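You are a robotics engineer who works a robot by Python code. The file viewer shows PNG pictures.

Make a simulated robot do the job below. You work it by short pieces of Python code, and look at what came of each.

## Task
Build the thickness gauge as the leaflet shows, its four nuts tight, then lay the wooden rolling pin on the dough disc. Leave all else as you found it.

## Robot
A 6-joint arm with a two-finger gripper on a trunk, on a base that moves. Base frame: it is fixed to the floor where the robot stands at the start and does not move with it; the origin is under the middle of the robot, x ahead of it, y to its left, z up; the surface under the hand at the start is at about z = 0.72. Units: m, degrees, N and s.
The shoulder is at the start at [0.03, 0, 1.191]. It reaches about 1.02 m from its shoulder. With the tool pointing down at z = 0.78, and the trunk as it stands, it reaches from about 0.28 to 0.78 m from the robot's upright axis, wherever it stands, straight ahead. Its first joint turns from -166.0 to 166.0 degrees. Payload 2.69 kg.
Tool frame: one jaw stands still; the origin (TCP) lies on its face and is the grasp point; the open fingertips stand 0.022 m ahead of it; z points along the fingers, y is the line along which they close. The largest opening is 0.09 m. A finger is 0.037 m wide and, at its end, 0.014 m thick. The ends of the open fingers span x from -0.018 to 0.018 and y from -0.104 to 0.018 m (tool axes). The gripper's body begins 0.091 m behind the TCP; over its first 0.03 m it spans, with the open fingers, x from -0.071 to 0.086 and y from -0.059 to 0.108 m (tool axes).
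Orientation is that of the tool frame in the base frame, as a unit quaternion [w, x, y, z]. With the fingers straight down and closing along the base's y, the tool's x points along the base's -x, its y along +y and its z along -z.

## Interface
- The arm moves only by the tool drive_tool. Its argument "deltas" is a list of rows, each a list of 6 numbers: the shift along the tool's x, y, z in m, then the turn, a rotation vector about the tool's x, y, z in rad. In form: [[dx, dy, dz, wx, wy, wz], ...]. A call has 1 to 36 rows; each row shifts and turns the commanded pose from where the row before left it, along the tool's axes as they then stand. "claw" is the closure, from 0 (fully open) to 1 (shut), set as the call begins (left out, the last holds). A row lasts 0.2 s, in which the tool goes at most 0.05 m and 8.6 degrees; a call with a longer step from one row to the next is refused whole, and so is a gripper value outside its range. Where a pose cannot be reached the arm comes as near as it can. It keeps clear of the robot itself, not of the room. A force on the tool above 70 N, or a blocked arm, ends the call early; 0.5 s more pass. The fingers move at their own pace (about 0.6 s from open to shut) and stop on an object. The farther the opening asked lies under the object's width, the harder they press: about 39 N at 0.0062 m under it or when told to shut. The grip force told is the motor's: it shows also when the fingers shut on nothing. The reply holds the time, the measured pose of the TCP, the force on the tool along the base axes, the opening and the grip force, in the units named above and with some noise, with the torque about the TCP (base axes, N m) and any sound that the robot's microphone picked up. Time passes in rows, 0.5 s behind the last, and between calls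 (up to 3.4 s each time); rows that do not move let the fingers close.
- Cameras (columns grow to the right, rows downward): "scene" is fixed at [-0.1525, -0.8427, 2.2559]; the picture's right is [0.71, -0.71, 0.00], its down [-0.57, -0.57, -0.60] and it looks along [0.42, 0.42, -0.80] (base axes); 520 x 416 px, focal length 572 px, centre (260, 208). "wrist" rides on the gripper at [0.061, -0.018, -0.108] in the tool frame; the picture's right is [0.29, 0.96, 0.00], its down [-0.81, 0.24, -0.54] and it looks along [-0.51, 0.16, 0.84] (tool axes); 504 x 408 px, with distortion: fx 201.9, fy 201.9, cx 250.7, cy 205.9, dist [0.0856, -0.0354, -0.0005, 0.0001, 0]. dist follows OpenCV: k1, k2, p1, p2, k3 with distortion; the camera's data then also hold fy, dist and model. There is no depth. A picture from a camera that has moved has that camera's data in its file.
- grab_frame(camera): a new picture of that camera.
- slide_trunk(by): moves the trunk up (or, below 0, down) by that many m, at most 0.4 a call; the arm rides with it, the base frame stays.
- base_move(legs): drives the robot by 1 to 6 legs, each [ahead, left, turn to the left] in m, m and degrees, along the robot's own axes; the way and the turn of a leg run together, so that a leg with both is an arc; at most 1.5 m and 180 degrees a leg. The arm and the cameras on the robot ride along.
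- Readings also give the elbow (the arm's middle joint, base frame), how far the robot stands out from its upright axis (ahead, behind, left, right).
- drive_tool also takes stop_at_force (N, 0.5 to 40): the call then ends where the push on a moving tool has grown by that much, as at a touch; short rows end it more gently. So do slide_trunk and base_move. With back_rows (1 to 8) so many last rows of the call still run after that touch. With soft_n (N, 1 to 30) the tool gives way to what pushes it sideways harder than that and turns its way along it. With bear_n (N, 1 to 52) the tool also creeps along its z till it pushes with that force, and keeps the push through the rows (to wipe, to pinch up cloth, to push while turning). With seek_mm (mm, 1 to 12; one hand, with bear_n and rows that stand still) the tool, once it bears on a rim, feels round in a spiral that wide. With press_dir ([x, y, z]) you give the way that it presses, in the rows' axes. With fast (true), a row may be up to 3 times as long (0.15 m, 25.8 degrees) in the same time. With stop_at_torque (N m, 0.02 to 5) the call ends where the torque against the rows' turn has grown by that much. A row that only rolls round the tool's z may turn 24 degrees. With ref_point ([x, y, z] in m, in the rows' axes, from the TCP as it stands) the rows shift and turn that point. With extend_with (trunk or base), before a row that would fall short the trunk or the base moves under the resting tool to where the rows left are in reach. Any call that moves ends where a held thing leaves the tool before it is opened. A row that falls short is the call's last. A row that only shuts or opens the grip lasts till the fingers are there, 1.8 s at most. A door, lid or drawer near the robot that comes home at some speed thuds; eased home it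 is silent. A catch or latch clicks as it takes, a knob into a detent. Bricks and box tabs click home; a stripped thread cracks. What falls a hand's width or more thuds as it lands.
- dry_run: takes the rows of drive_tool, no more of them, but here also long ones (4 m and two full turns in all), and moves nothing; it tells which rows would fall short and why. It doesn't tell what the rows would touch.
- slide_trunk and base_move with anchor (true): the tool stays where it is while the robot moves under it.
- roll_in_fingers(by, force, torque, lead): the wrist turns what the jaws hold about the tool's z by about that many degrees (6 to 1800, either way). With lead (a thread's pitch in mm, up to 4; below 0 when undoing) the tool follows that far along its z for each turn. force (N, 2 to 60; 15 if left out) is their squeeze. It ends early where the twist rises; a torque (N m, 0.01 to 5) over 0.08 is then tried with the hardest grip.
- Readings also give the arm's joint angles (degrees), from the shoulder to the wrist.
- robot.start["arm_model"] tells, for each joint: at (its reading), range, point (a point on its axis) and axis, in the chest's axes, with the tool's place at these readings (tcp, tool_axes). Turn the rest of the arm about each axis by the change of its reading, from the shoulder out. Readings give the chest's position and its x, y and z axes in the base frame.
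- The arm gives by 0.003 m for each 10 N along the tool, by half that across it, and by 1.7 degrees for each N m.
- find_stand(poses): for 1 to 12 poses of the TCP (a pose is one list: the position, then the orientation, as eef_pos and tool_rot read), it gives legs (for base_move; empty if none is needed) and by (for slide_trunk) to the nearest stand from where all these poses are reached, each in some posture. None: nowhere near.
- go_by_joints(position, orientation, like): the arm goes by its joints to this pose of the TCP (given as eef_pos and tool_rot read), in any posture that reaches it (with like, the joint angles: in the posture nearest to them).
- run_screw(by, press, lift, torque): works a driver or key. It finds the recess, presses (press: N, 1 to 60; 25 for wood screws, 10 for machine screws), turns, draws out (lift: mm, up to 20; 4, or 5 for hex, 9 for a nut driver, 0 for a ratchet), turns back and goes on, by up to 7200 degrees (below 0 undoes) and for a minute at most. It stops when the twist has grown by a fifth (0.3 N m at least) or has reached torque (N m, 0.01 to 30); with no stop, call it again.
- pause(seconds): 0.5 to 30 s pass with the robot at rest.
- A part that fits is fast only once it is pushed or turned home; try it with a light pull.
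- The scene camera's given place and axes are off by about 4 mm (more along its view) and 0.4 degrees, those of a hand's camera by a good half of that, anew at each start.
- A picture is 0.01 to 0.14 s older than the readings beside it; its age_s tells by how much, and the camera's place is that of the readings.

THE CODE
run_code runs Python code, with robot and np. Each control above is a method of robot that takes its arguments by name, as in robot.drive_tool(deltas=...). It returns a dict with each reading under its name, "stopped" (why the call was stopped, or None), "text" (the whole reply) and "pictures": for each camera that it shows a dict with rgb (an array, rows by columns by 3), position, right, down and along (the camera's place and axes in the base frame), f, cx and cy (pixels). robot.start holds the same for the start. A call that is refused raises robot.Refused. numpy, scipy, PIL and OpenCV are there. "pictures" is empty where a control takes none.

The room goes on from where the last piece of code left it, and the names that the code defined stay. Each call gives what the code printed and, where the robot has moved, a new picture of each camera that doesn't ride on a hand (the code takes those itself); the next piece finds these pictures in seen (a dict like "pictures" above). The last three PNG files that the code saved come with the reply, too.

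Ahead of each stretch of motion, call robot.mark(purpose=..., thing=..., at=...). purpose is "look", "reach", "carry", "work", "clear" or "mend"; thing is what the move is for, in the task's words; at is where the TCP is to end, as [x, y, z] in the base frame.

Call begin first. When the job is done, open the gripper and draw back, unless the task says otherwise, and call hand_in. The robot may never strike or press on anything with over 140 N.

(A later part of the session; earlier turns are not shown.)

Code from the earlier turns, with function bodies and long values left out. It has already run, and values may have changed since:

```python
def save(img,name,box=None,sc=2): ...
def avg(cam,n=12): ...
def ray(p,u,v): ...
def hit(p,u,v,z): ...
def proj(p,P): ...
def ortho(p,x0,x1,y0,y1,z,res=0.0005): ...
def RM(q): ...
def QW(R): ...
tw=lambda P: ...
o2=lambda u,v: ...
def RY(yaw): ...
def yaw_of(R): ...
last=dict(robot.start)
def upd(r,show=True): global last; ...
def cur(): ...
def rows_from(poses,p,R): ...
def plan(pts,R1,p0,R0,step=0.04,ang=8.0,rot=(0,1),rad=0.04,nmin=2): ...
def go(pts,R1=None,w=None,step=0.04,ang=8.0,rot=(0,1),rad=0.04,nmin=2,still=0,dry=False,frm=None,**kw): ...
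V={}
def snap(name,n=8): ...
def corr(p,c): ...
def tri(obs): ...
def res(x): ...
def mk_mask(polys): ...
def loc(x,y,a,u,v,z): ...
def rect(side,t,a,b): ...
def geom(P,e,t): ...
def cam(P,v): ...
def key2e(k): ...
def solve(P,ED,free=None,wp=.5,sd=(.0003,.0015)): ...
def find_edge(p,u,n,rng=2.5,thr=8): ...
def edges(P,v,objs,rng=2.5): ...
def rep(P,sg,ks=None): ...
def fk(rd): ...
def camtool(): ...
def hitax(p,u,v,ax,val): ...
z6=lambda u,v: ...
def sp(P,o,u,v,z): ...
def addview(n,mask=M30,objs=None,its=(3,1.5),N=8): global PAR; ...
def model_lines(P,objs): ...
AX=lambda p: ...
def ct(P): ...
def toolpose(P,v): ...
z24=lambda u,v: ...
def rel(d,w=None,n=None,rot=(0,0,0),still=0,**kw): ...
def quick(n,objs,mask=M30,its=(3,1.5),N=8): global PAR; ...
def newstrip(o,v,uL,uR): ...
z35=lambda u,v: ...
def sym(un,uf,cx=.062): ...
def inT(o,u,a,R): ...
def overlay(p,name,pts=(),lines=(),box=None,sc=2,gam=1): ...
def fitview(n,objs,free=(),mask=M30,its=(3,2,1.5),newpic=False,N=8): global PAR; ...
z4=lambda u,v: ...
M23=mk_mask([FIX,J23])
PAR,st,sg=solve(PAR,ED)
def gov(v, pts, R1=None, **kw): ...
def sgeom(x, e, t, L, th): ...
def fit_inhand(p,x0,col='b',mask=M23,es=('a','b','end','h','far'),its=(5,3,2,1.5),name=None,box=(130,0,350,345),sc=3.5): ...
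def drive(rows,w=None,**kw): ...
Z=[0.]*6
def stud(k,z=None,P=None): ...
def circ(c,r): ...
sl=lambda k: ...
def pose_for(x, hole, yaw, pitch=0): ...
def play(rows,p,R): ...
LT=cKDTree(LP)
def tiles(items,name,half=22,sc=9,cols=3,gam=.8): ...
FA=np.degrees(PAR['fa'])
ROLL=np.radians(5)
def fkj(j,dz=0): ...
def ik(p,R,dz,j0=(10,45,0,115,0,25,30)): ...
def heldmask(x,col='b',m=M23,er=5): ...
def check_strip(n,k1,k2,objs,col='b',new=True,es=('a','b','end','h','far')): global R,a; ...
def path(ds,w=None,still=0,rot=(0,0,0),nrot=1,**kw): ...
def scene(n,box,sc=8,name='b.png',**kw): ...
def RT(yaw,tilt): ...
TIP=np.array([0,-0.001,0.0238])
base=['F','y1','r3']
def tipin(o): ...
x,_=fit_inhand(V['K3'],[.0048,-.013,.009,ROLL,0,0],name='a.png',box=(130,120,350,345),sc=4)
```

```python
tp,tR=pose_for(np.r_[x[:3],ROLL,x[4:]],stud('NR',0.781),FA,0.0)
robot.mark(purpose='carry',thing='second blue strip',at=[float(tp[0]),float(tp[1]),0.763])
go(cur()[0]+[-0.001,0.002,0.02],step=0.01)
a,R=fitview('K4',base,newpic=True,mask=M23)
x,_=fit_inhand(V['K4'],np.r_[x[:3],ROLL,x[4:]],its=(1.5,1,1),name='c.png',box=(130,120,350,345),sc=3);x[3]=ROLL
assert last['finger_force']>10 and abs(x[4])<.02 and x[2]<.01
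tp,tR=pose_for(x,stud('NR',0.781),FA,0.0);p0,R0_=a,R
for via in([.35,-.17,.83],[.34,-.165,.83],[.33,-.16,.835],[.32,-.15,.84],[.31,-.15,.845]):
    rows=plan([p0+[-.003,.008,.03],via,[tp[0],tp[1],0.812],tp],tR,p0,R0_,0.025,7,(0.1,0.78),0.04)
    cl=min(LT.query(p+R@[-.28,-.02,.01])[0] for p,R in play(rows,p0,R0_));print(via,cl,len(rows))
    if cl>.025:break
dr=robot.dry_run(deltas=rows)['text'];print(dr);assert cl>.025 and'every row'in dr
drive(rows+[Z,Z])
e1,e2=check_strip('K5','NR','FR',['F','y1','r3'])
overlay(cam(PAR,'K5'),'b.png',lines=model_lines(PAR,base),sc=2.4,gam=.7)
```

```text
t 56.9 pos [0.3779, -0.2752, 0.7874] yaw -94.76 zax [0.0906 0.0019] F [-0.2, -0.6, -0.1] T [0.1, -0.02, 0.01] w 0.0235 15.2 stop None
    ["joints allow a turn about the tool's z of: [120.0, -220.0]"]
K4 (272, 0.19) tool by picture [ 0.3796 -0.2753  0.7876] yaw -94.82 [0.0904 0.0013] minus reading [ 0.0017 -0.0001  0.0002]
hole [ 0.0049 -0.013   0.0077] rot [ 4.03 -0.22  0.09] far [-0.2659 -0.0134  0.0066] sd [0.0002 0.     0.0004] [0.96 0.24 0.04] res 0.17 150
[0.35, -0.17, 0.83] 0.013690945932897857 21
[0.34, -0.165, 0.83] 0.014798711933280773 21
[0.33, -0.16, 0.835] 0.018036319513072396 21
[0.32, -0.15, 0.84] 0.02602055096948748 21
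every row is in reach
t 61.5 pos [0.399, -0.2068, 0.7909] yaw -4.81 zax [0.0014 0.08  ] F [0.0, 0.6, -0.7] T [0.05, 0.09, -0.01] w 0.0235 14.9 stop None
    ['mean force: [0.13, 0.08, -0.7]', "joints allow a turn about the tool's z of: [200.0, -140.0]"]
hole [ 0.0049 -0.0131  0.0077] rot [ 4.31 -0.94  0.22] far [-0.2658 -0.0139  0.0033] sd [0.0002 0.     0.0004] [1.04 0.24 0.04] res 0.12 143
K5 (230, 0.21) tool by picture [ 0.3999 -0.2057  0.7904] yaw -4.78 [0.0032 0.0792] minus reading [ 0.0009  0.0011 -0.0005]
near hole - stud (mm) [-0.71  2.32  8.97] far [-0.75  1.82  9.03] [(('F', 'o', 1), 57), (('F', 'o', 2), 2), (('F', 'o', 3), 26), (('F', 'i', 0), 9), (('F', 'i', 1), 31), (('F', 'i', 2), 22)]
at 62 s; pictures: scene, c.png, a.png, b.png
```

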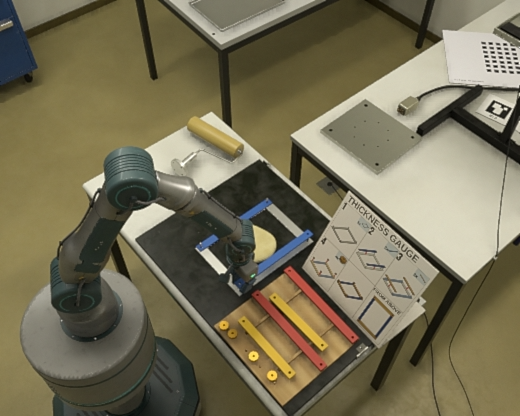

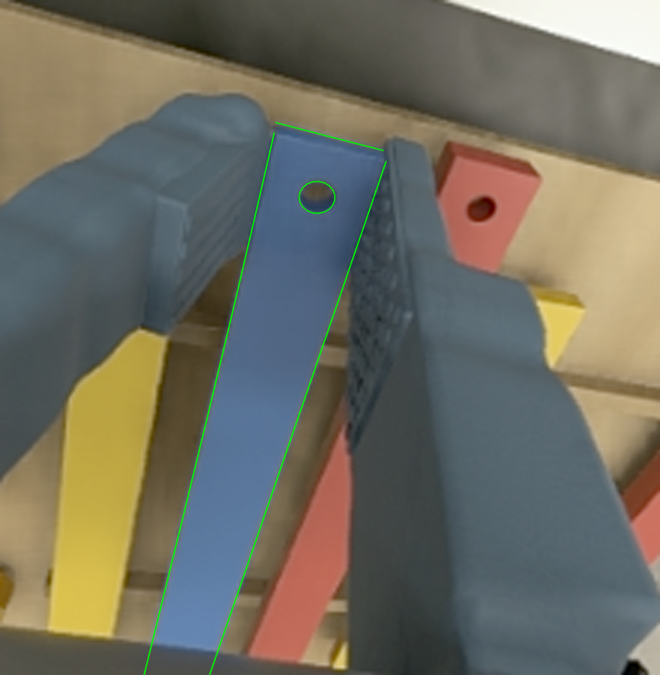

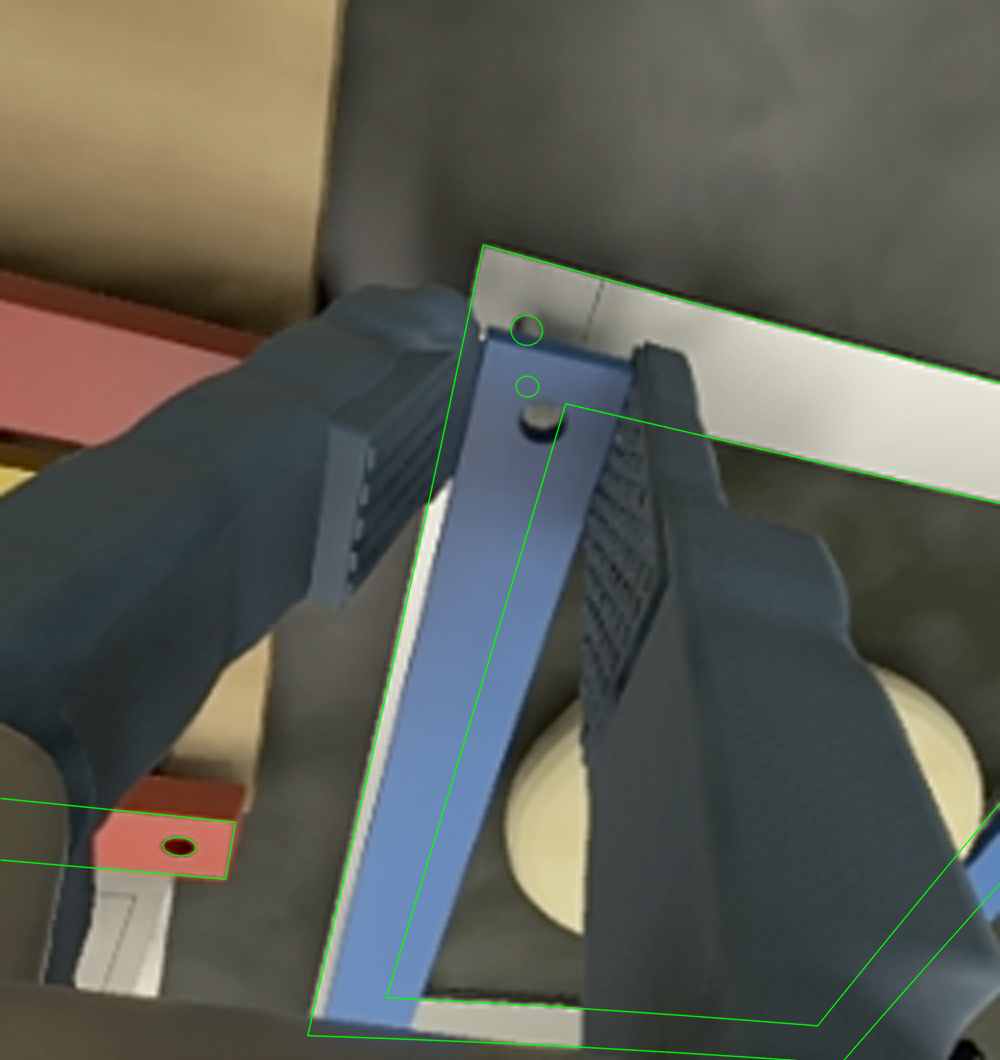

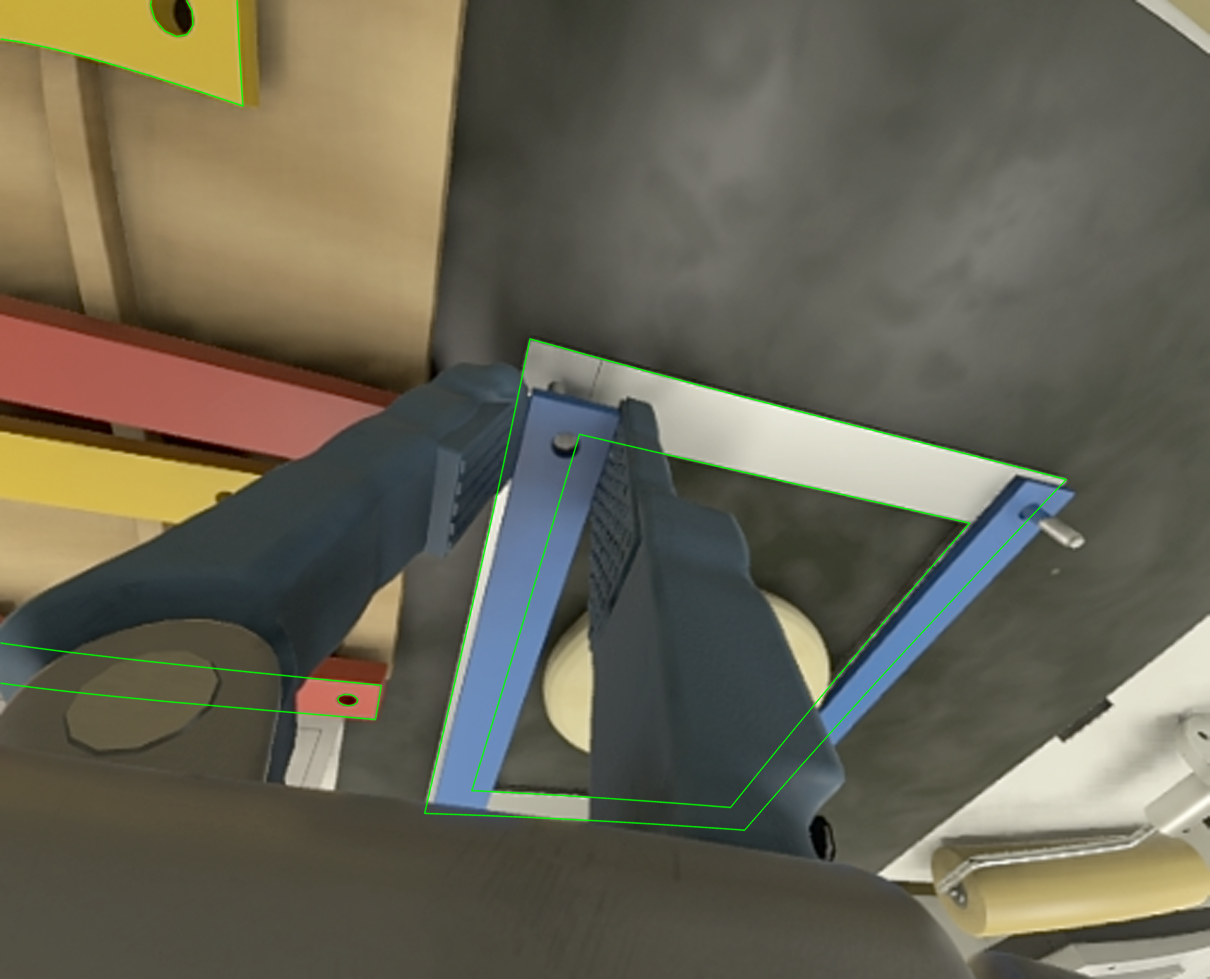

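```python
FR_=[('F','o',1),('F','o',3),('F','i',0),('F','i',1),'y1','r3']
path([[0,-.001,-.002],[0,-.0017,-.005],[0,-.0017,-.0072]],rot=(0,-.1,.08),still=2)
e1,e2=check_strip('K6','NR','FR',FR_)
```

```text
t 62.6 pos [0.3998, -0.2093, 0.782] yaw -4.25 zax [0.0091 0.0837] F [-0.2, -0.2, -0.8] T [0.04, 0.08, 0.0] w 0.0235 15.6 stop None
    ['mean force: [-0.09, -0.62, -0.47]', "joints allow a turn about the tool's z of: [200.0, -140.0]"]
hole [ 0.0051 -0.0131  0.0071] rot [ 5.46 -0.67  0.18] far [-0.2656 -0.0138  0.0039] sd [0.0002 0.     0.0004] [1.12 0.23 0.04] res 0.13 144
K6 (200, 0.14) tool by picture [ 0.3998 -0.2073  0.783 ] yaw -4.23 [0.0099 0.0856] minus reading [0.    0.002 0.001]
near hole - stud (mm) [-0.58  0.74  1.46] far [-0.42  2.83  3.43] [(('F', 'o', 1), 58), (('F', 'o', 3), 28), (('F', 'i', 0), 7), (('F', 'i', 1), 31)]
at 63 s; pictures: scene, a.png
```

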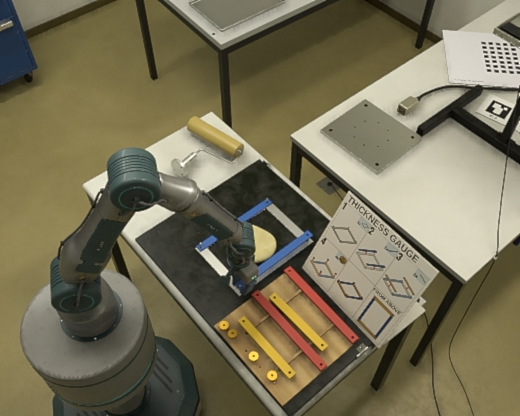

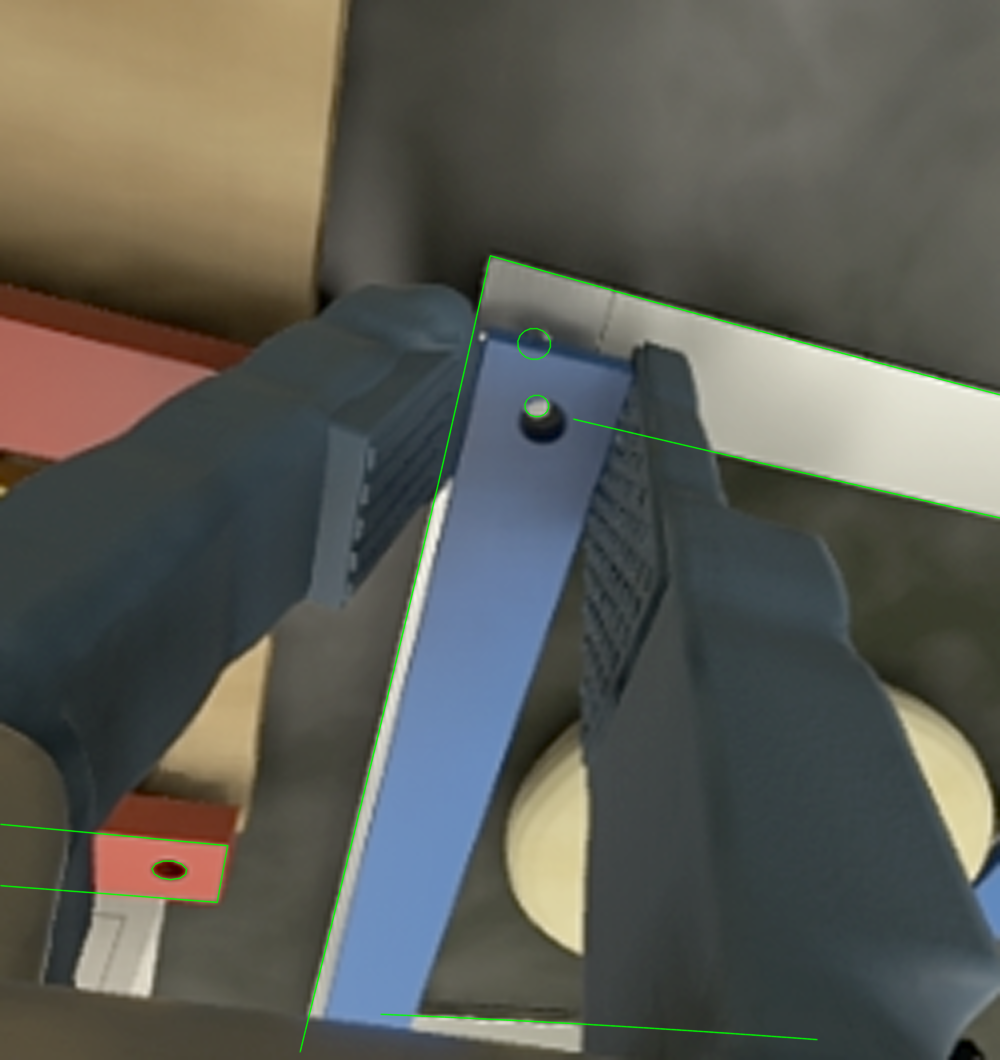

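```python
path([[0,-.0005,-.0008],[0,-.0005,-.002]],rot=(0,0,-.3),still=2)
e1,e2=check_strip('K7','NR','FR',FR_)
```

```text
t 63.5 pos [0.398, -0.2092, 0.7818] yaw -4.82 zax [0.0076 0.0857] F [-0.1, -0.7, -0.5] T [0.02, 0.08, 0.0] w 0.0235 15.7 stop None
    ['mean force: [-0.57, -0.13, -0.37]', "joints allow a turn about the tool's z of: [200.0, -140.0]"]
hole [ 0.0057 -0.0133  0.0059] rot [ 5.22 -2.57  0.53] far [-0.2648 -0.0153 -0.0064] sd [0.0002 0.0001 0.0006] [1.32 0.33 0.07] res 0.15 124
K7 (177, 0.1) tool by picture [ 0.3991 -0.2082  0.7812] yaw -4.77 [0.0081 0.0868] minus reading [ 0.0011  0.001  -0.0006]
near hole - stud (mm) [-1.48 -0.12 -0.33] far [-1.52 -0.57  0.92] [(('F', 'o', 1), 58), (('F', 'o', 3), 1), (('F', 'i', 0), 2), (('F', 'i', 1), 32)]
at 64 s; pictures: scene, a.png
```

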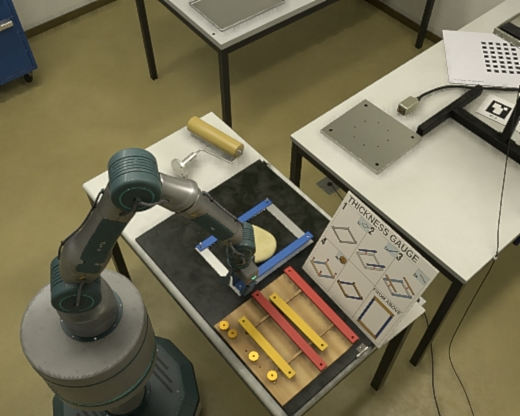

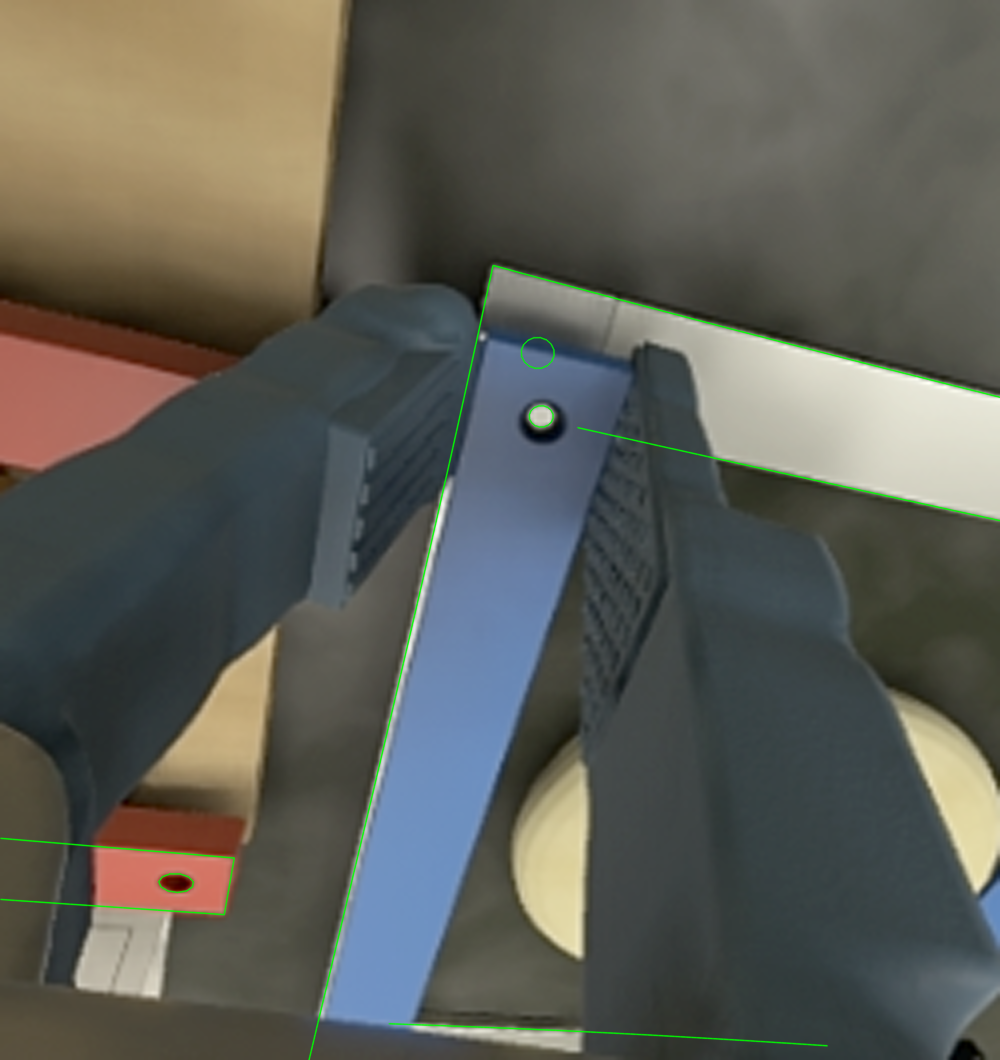

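```python
path([[.0005,0,-.001],[.0005,0,-.0025],[.0004,0,-.0045],[.0004,0,-.007]],still=2,stop_at_force=6)
e1,e2=check_strip('K8','NR','FR',FR_)
scene('S3',(275,210,335,255),sc=14,pts=[stud('FR')])
```

```text
t 64.9 pos [0.3995, -0.2085, 0.7744] yaw -4.82 zax [0.0076 0.0857] F [0.9, 0.1, -0.9] T [0.03, 0.1, 0.02] w 0.0235 15.0 stop None
    ['mean force: [0.0, -0.07, -1.04]', "joints allow a turn about the tool's z of: [200.0, -140.0]"]
hole [ 0.0064 -0.0136  0.0046] rot [ 3.55 -2.33  0.45] far [-0.2641 -0.0154 -0.0064] sd [0.0003 0.0001 0.0006] [1.58 0.3  0.06] res 0.16 130
K8 (149, 0.14) tool by picture [ 0.3996 -0.2105  0.7744] yaw -4.76 [0.0034 0.0845] minus reading [ 0.0001 -0.002  -0.    ]
near hole - stud (mm) [-0.96 -2.5  -7.12] far [-0.99 -2.92 -7.11] [(('F', 'o', 1), 59), (('F', 'i', 1), 34)]
at 65 s; pictures: scene, a.png, b.png
```

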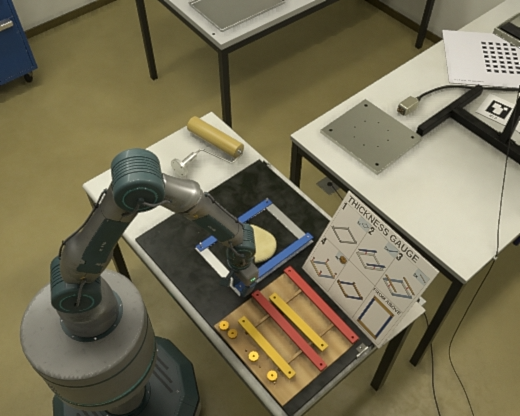

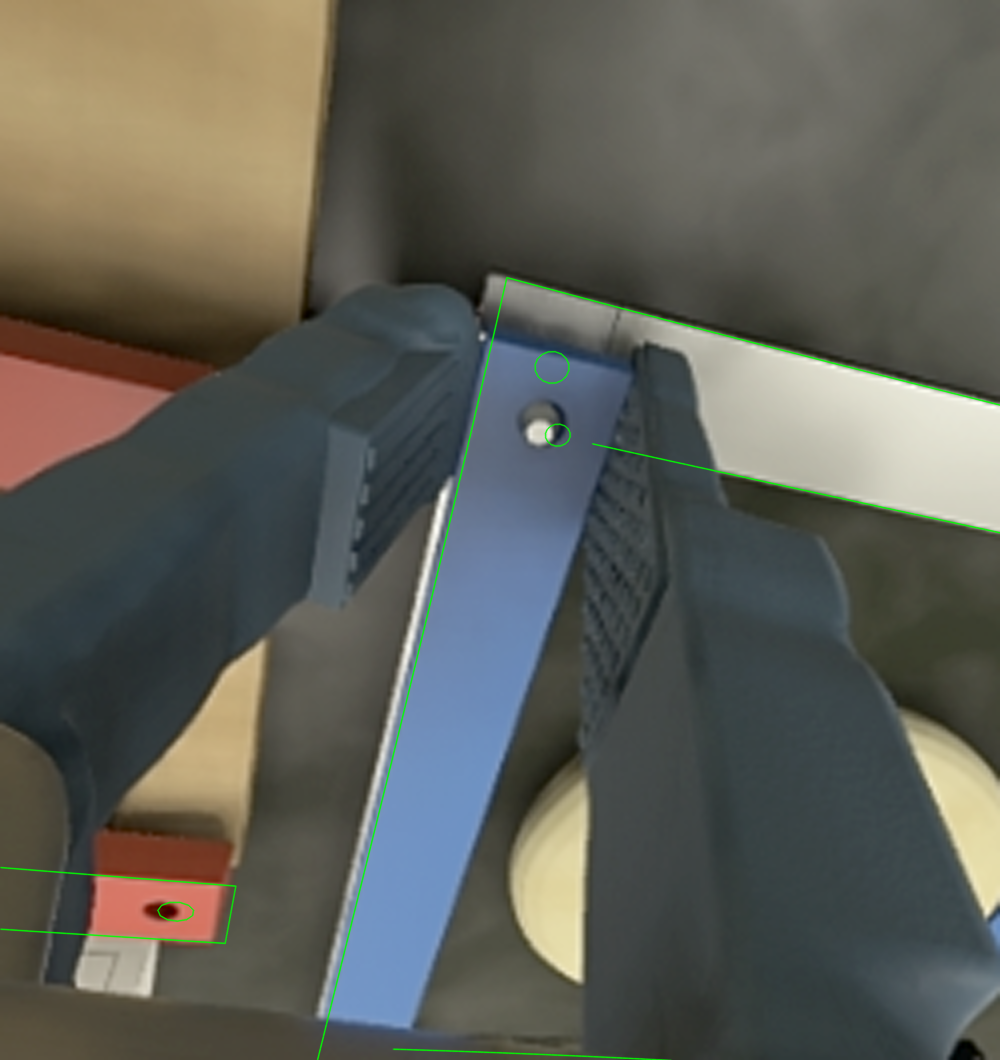

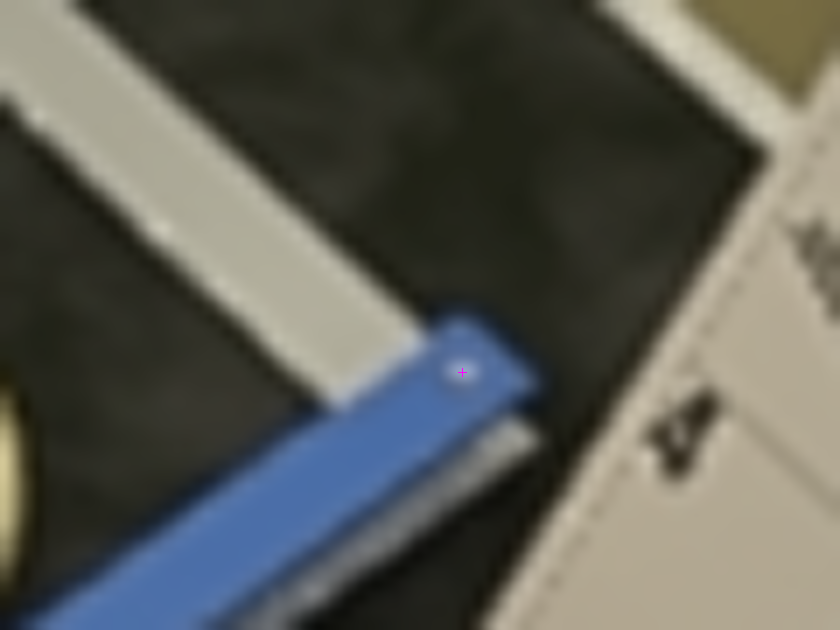

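```python
path([[0,0,-.003],[0,0,-.006],[0,0,-.009]],stop_at_force=6)
gR=RT(np.degrees(PAR['y1a'])-180,4)
gp=sp(PAR,'y1',0.043,-PAR['hw']-0.0028,0.768)-gR@TIP;print(gp)
p0,R0_=cur()
robot.mark(purpose='clear',thing='second blue strip',at=[float(v) for v in p0+[0,0.0015,0.001]])
path([[0,0.0005,0.0003],[0,0.0015,0.001]],w=0.031)
overlay(snap('K9'),'a.png',box=(100,80,350,345),sc=3,gam=.7)
pts=[p0+[0,0.0015,0.045],gp+[0,0.004,0.02],gp]
dr=go(pts,gR,step=0.035,rot=(0.15,0.9),rad=0.025,dry=True)['text'];assert'every row'in dr
robot.mark(purpose='reach',thing='first yellow strip',at=[float(gp[0]),float(gp[1]),0.768])
go(pts,gR,step=0.035,rot=(0.15,0.9),rad=0.025,still=2)
a,R=fitview('L0',['y1','r3'],newpic=True);tipin('y1')
overlay(cam(PAR,'L0'),'c.png',lines=model_lines(PAR,['y1','r3']),sc=2.4,gam=.7)
scene('S3',(185,175,375,410),sc=5)
```

```text
t 65.9 pos [0.4003, -0.2098, 0.7652] yaw -4.82 zax [0.0075 0.0837] F [0.5, 0.6, 0.4] T [-0.01, 0.08, 0.03] w 0.0235 15.3 stop None
    ["joints allow a turn about the tool's z of: [200.0, -140.0]"]
[ 0.3353 -0.3606  0.7918]
t 67.2 pos [0.4002, -0.2073, 0.7649] yaw -4.82 zax [0.0055 0.0838] F [-0.5, -0.6, -0.8] T [-0.05, -0.02, 0.01] w 0.0308 0.0 stop None
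    ["joints allow a turn about the tool's z of: [200.0, -140.0]"]
17 every row is in reach
t 71.0 pos [0.3349, -0.3603, 0.7919] yaw -94.70 zax [ 0.0733 -0.0058] F [0.5, 0.4, -0.2] T [-0.01, 0.02, -0.02] w 0.0308 0.1 stop None
    ['mean force: [0.3, 0.39, 0.07]', "joints allow a turn about the tool's z of: [130.0, -210.0]"]
L0 (253, 0.12) tool by picture [ 0.3356 -0.3605  0.7922] yaw -94.58 [ 0.0728 -0.0067] minus reading [ 0.0007 -0.0002  0.0003]
y1 tip (along, across +X, above top) mm [43.1 14.9  9.2] back [43.1 33.6 10.5]
at 71 s; pictures: scene, a.png, c.png, b.png
```

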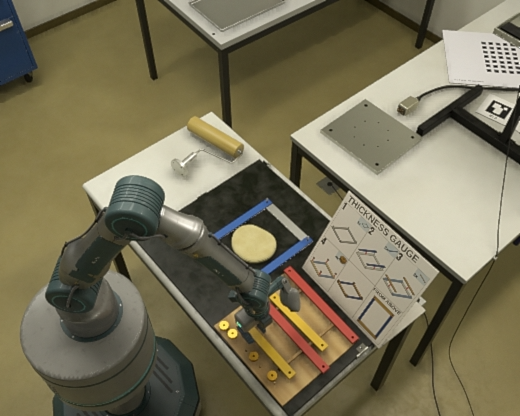

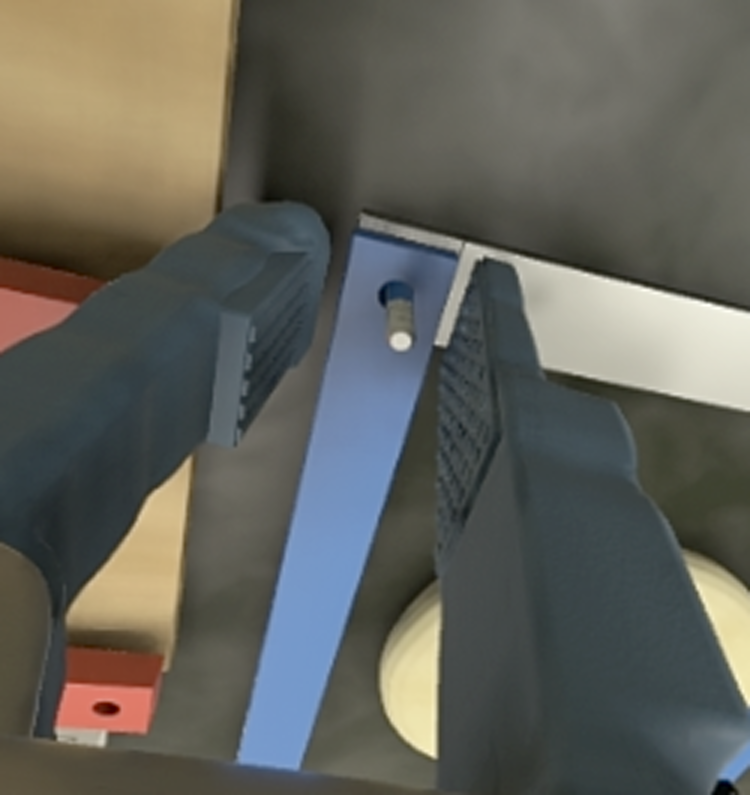

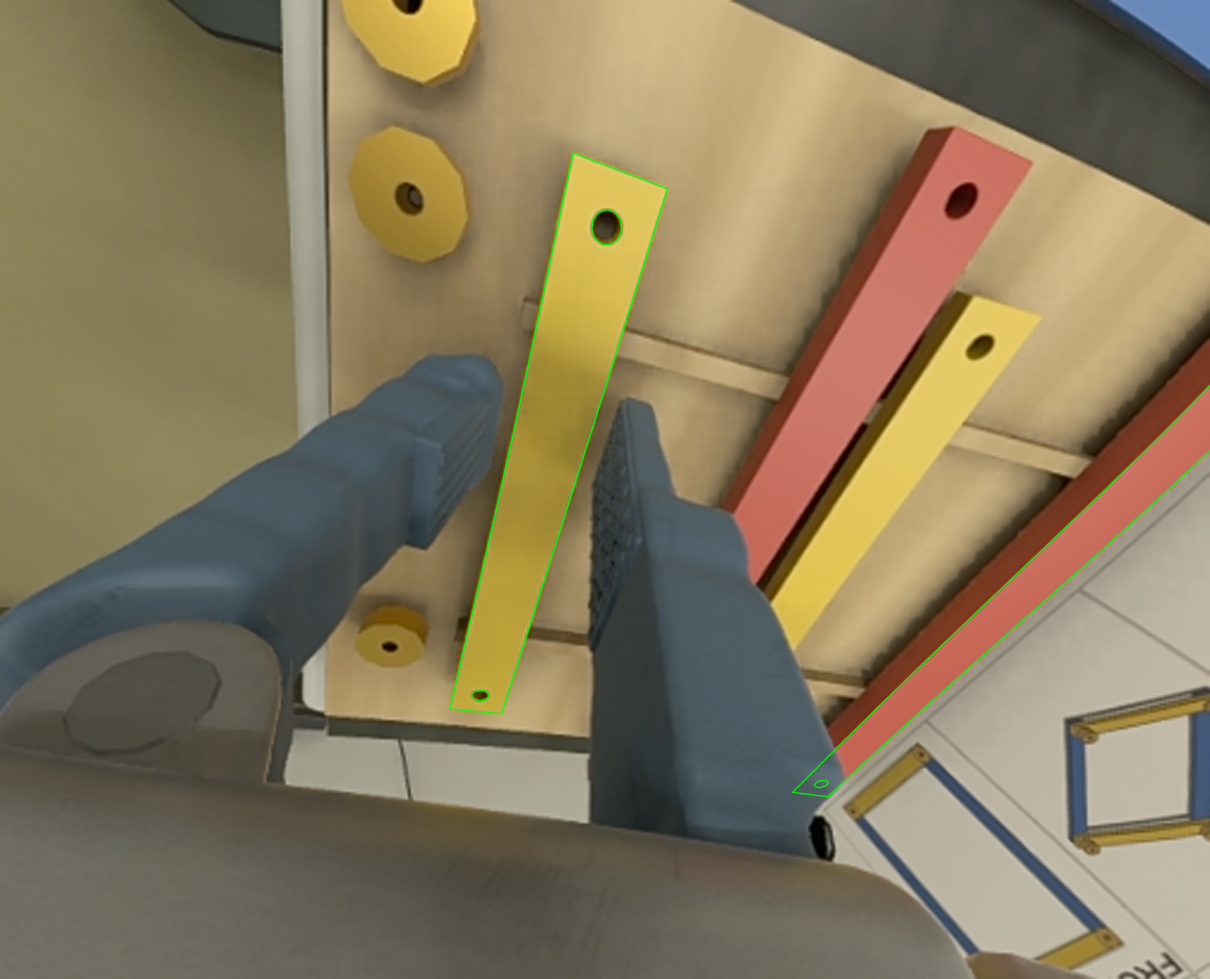

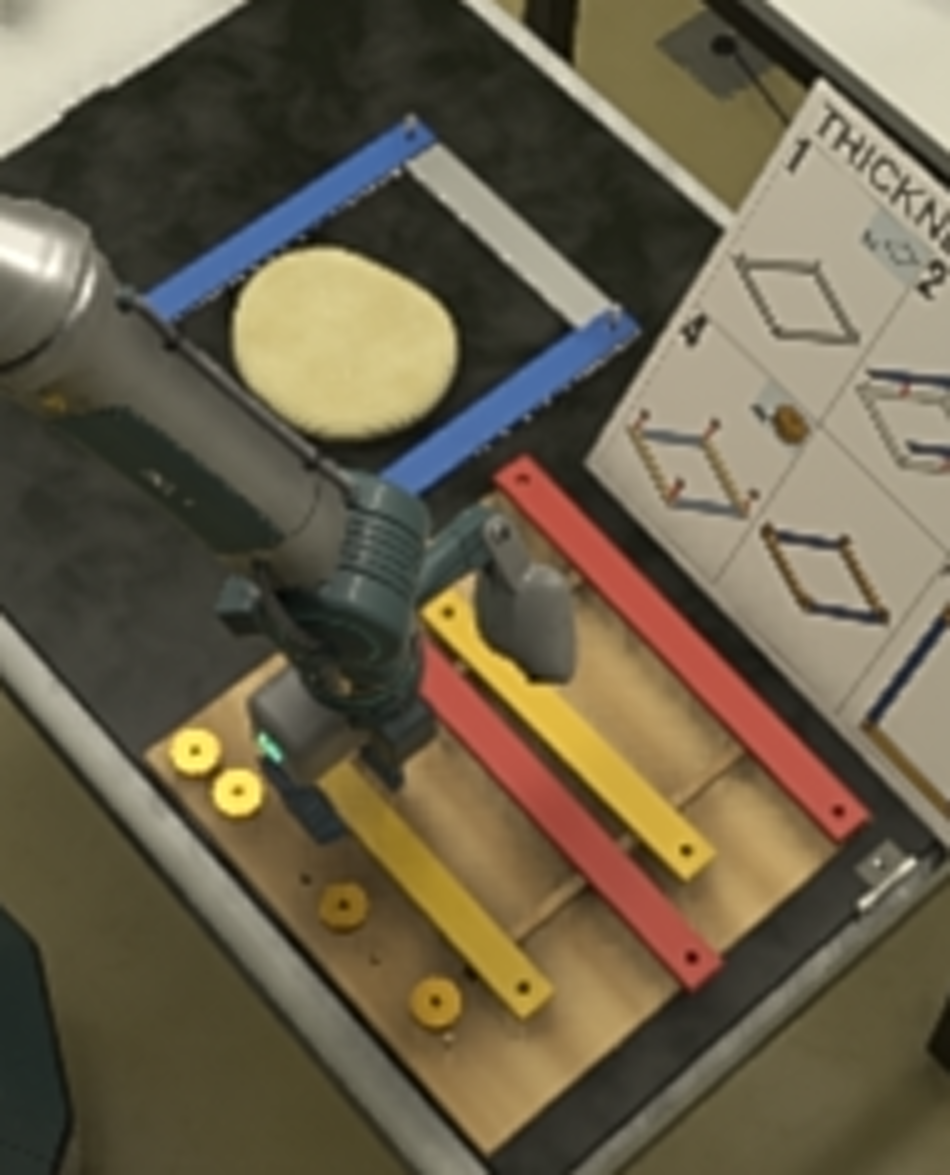

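```python
path([[-.0002,0,-.004],[-.0004,0,-.009],[-.0006,0,-.014],[-.0008,0,-.019],[-.001,0,-.022],[-.001,0,-.0238]],still=1,stop_at_force=5)
a,R=fitview('L1',['y1','r3'],newpic=True);T=tipin('y1')
if T[2]<-.0132:
    drive([Z,Z],w=0.0205)
    ROLL=np.radians(4);x,_=fit_inhand(snap('L2'),[.0547,-.013,.008,ROLL,0,0],'y',es=('a','b','end','h','h2','far'),name='a.png',sc=3)
```

```text
t 72.9 pos [0.3328, -0.3613, 0.7671] yaw -94.71 zax [ 0.0732 -0.0087] F [-0.7, -0.2, 0.7] T [0.01, 0.0, -0.02] w 0.0308 0.1 stop None
    ["joints allow a turn about the tool's z of: [130.0, -210.0]"]
L1 (227, 0.16) tool by picture [ 0.3345 -0.361   0.7681] yaw -94.50 [ 0.0715 -0.0055] minus reading [0.0017 0.0003 0.001 ]
y1 tip (along, across +X, above top) mm [ 42.6  13.9 -14.9] back [ 42.6  32.5 -13.6]
t 73.7 pos [0.3329, -0.3614, 0.7671] yaw -94.62 zax [ 0.0691 -0.0042] F [0.1, -0.2, 1.5] T [-0.01, 0.02, -0.05] w 0.0232 18.4 stop None
    ['mean force: [-0.03, -0.12, 0.59]', "joints allow a turn about the tool's z of: [130.0, -210.0]"]
hole [ 0.0552 -0.0124  0.0066] rot [ 6.68 -0.82  0.31] far [-0.1401 -0.0133  0.0037] sd [0.     0.     0.0002] [0.47 0.06 0.01] res 0.15 260
at 74 s; pictures: scene, a.png
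```

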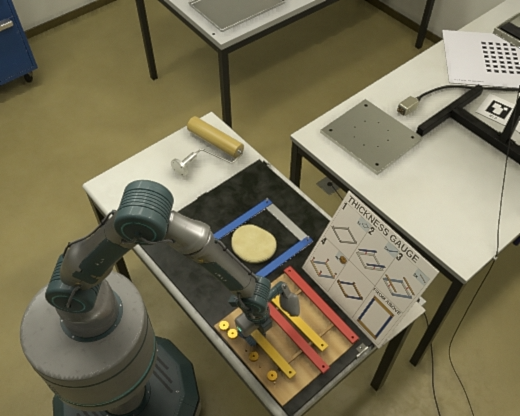

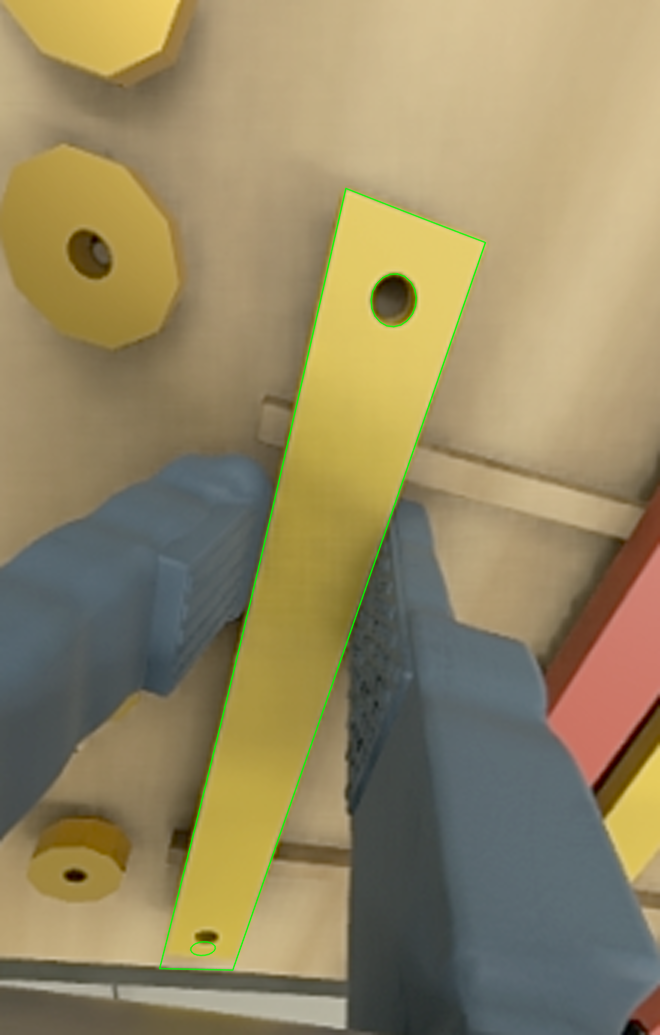

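```python
YE=('a','end','h','h2','far')
def holefit(p,x,uf):
    C=ct(PAR);o,d=ray(C,*uf);s=np.linspace(.1,.35,2501);P=o+d*s[:,None];f=P[np.argmin(abs(np.linalg.norm(P-x[:3],axis=1)-2*PAR['sb']))]-x[:3]
    return fit_inhand(p,np.r_[x[:3],ROLL,f[2]/(2*PAR['sb']),-f[1]/(2*PAR['sb'])],'y',es=YE,its=(1.5,1,1),name='c.png',sc=3)[0]
x=holefit(V['L2'],x,(130+206/3-.33,936/3-.33));x[3]=ROLL
# the seated blue strips as landmarks
for o,(k1,k2) in dict(bL=('NL','FL'),bR=('NR','FR')).items():
    m=(stud(k1)+stud(k2))/2;PAR[o+'x'],PAR[o+'y'],PAR[o+'a']=m[0]-.0006,m[1],PAR['fa']
tp,tR=pose_for(x,stud('FL',0.784),FA-90,0.0);print(tp)
p0,R0_=toolpose(PAR,'L1')
rows=plan([p0+[0,0,.045],[.46,-.115,.815],[tp[0],tp[1],0.812],tp],tR,p0,R0_,0.035,7,(0.1,0.8),0.03)
cl=min(LT.query(p+R@q)[0] for p,R in play(rows,p0,R0_) for q in([-.155,0,.01],[0,.13,-.12]));dr=robot.dry_run(deltas=rows)['text'];print(cl,dr);assert cl>.03 and'every row'in dr
robot.mark(purpose='carry',thing='first yellow strip',at=[float(tp[0]),float(tp[1]),0.762])
drive(rows+[Z,Z])
e1,e2=check_strip('L3','FL','FR',[('F','o',0),('F','i',0),'bL','bR'],'y',es=YE)
overlay(cam(PAR,'L3'),'a.png',lines=model_lines(PAR,[('F','o',0),('F','i',0),'bL','bR'])+sl('FL')+sl('FR'),sc=2.4,gam=.7)
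```

```text
hole [ 0.0552 -0.0123  0.0074] rot [4.03 0.04 0.18] far [-0.1402 -0.013   0.0075] sd [0.     0.     0.0003] [0.61 0.08 0.02] res 0.12 161
[ 0.6881 -0.1037  0.7923]
0.03962104544965031 every row is in reach
t 78.2 pos [0.6899, -0.1062, 0.7928] yaw -94.72 zax [ 0.0674 -0.0113] F [0.4, -0.6, -0.2] T [0.05, 0.01, 0.02] w 0.0232 17.6 stop None
    ['mean force: [0.11, -0.38, -0.64]', "joints allow a turn about the tool's z of: [80.0, -250.0]"]
hole [ 0.0553 -0.0125  0.0066] rot [4.26 0.29 0.03] far [-0.1401 -0.0126  0.0075] sd [0.     0.     0.0003] [0.52 0.08 0.02] res 0.12 161
L3 (62, 0.13) tool by picture [ 0.6885 -0.1057  0.7929] yaw -94.62 [ 0.0662 -0.0103] minus reading [-0.0014  0.0005  0.0001]
near hole - stud (mm) [ 0.47 -2.08  9.82] far [ 0.36 -2.07 10.64] [(('F', 'i', 0), 23)]
at 78 s; pictures: scene, c.png, a.png
```

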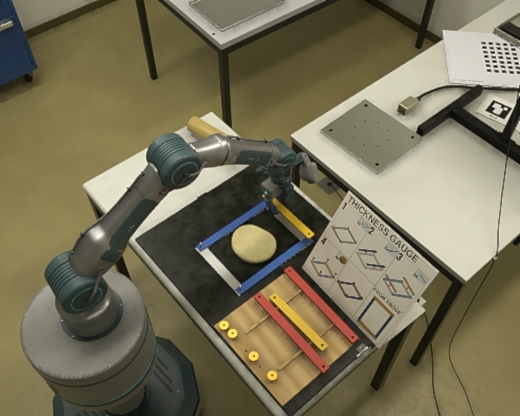

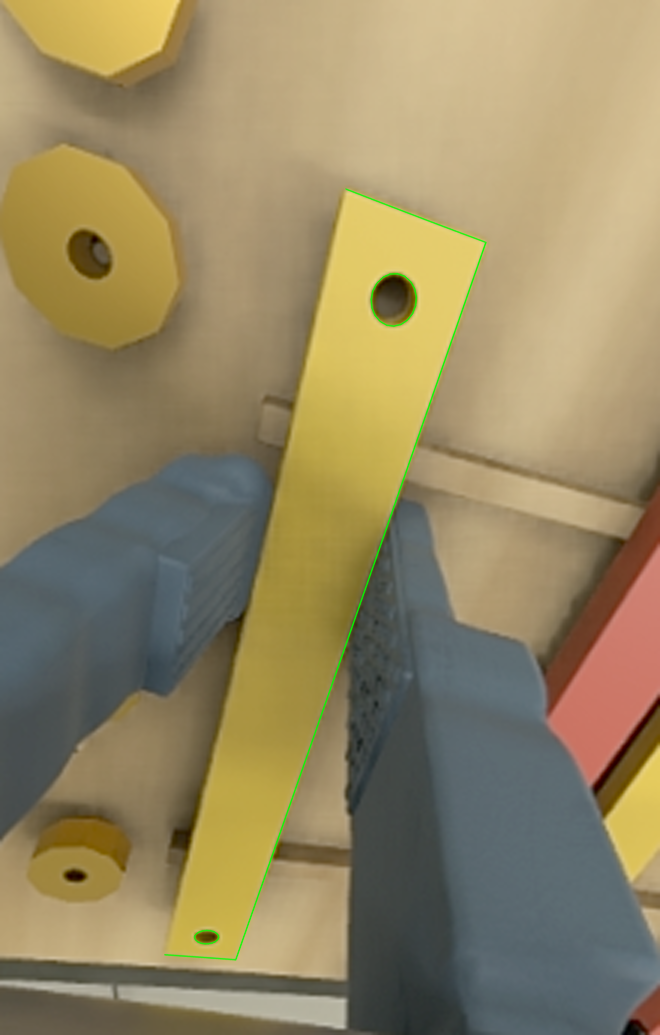

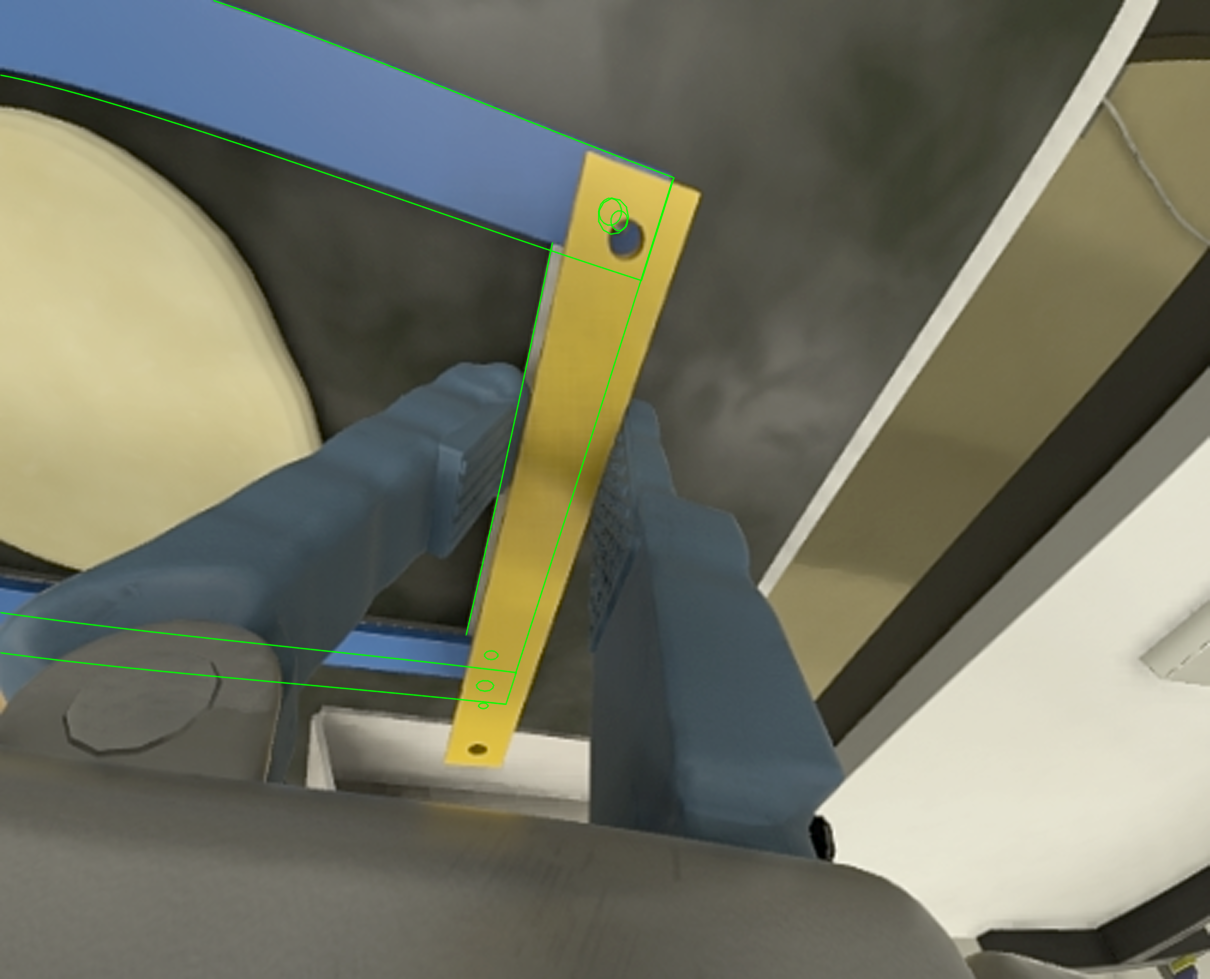

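```python
geom0=geom
def geom(P,e,t):
    G=geom0(P,e,t)
    if e[0]+'z' in P:G=G+[0,0,P[e[0]+'z']]
    return G
PAR['bLz']=PAR['bRz']=PAR['fz']-PAR['zb']
x=fit_inhand(V['L3'],x,'y',es=YE,its=(1,1))[0];x[3]=ROLL
for i in range(6):PAR['dL3_%d'%i]=0
FO=[('F','o',0),('F','i',0),'bL','bR']
e1,e2=check_strip('L3','FL','FR',FO,'y',es=YE,new=False)
overlay(cam(PAR,'L3'),'a.png',lines=model_lines(PAR,FO)+sl('FL')+sl('FR'),sc=2.4,gam=.7)
```

```text
hole [ 0.0553 -0.0125  0.0066] rot [4.26 0.29 0.03] far [-0.1401 -0.0126  0.0075] sd [0.     0.     0.0003] [0.52 0.08 0.02] res 0.12 161
hole [ 0.0553 -0.0125  0.0066] rot [4.28 0.29 0.03] far [-0.1401 -0.0126  0.0075] sd [0.     0.     0.0003] [0.52 0.08 0.02] res 0.12 161
L3 (149, 0.16) tool by picture [ 0.6884 -0.1062  0.7926] yaw -94.73 [ 0.0675 -0.0111] minus reading [-0.0015 -0.     -0.0002]
near hole - stud (mm) [ 0.27 -2.48 10.3 ] far [ 0.32 -2.48 10.38] [(('F', 'i', 0), 23)]
at 78 s; pictures: a.png
```

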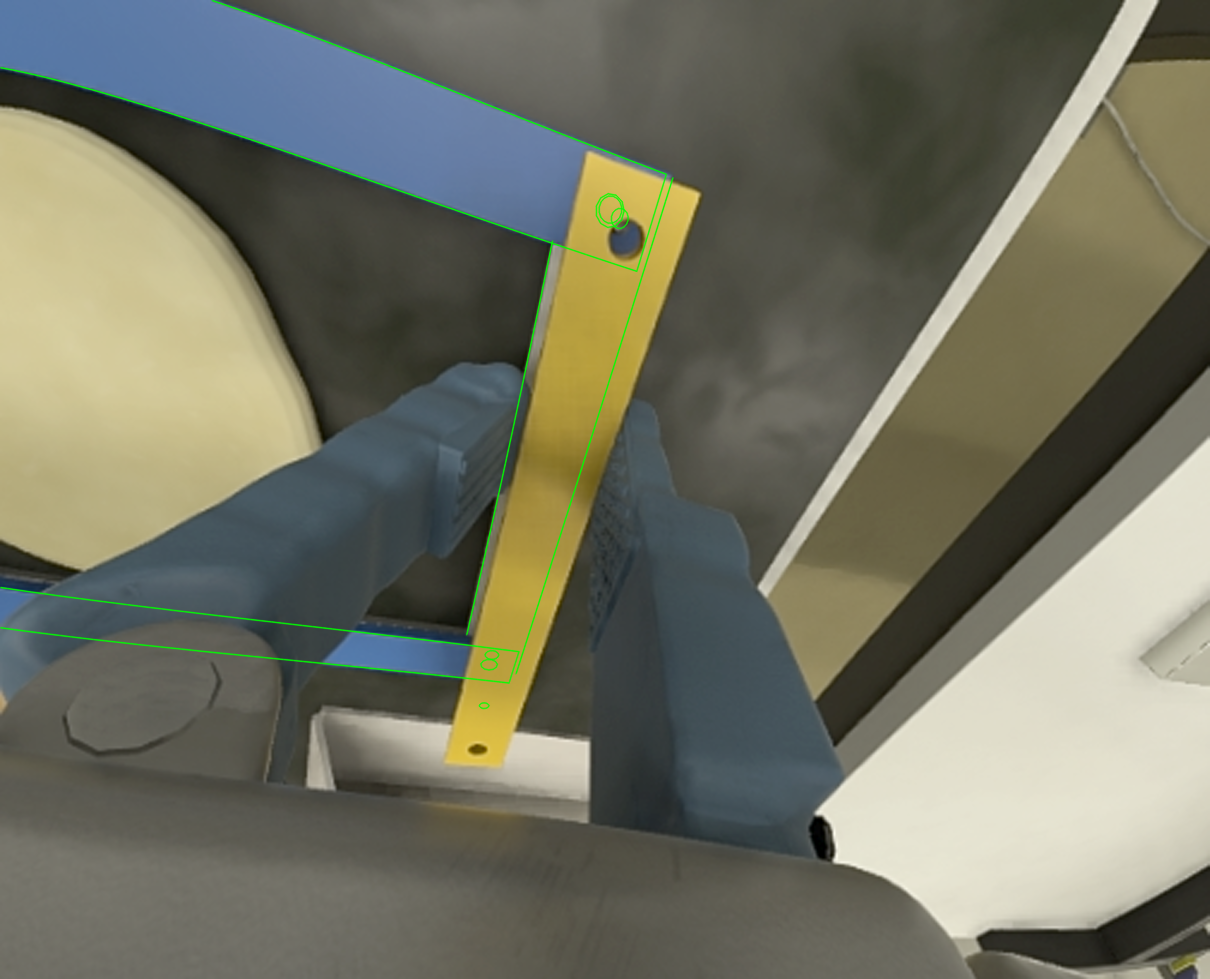

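```python
path([[-.0002,.001,-.002],[-.0003,.0019,-.005],[-.0003,.0019,-.008]],still=2)
e1,e2=check_strip('L4','FL','FR',FO,'y',es=YE)
tiles([('L4',stud(k),[circ(stud(k),.002)]) for k in('FL','FR')],'a.png',half=30,cols=2)
```

```text
t 79.2 pos [0.6893, -0.1036, 0.784] yaw -94.72 zax [ 0.0674 -0.0113] F [0.1, -1.0, -1.1] T [0.06, -0.03, 0.01] w 0.0232 18.0 stop None
    ['mean force: [0.01, -0.06, -0.74]', "joints allow a turn about the tool's z of: [80.0, -250.0]"]
hole [ 0.0553 -0.0125  0.0066] rot [4.14 0.3  0.01] far [-0.1401 -0.0126  0.0077] sd [0.     0.     0.0003] [0.52 0.08 0.02] res 0.11 160
L4 (145, 0.16) tool by picture [ 0.6875 -0.1039  0.7836] yaw -94.79 [ 0.0667 -0.0106] minus reading [-0.0018 -0.0003 -0.0004]
near hole - stud (mm) [-0.6  -0.14  1.32] far [-0.74 -0.13  1.31] [(('F', 'i', 0), 12)]
at 79 s; pictures: scene, a.png
```

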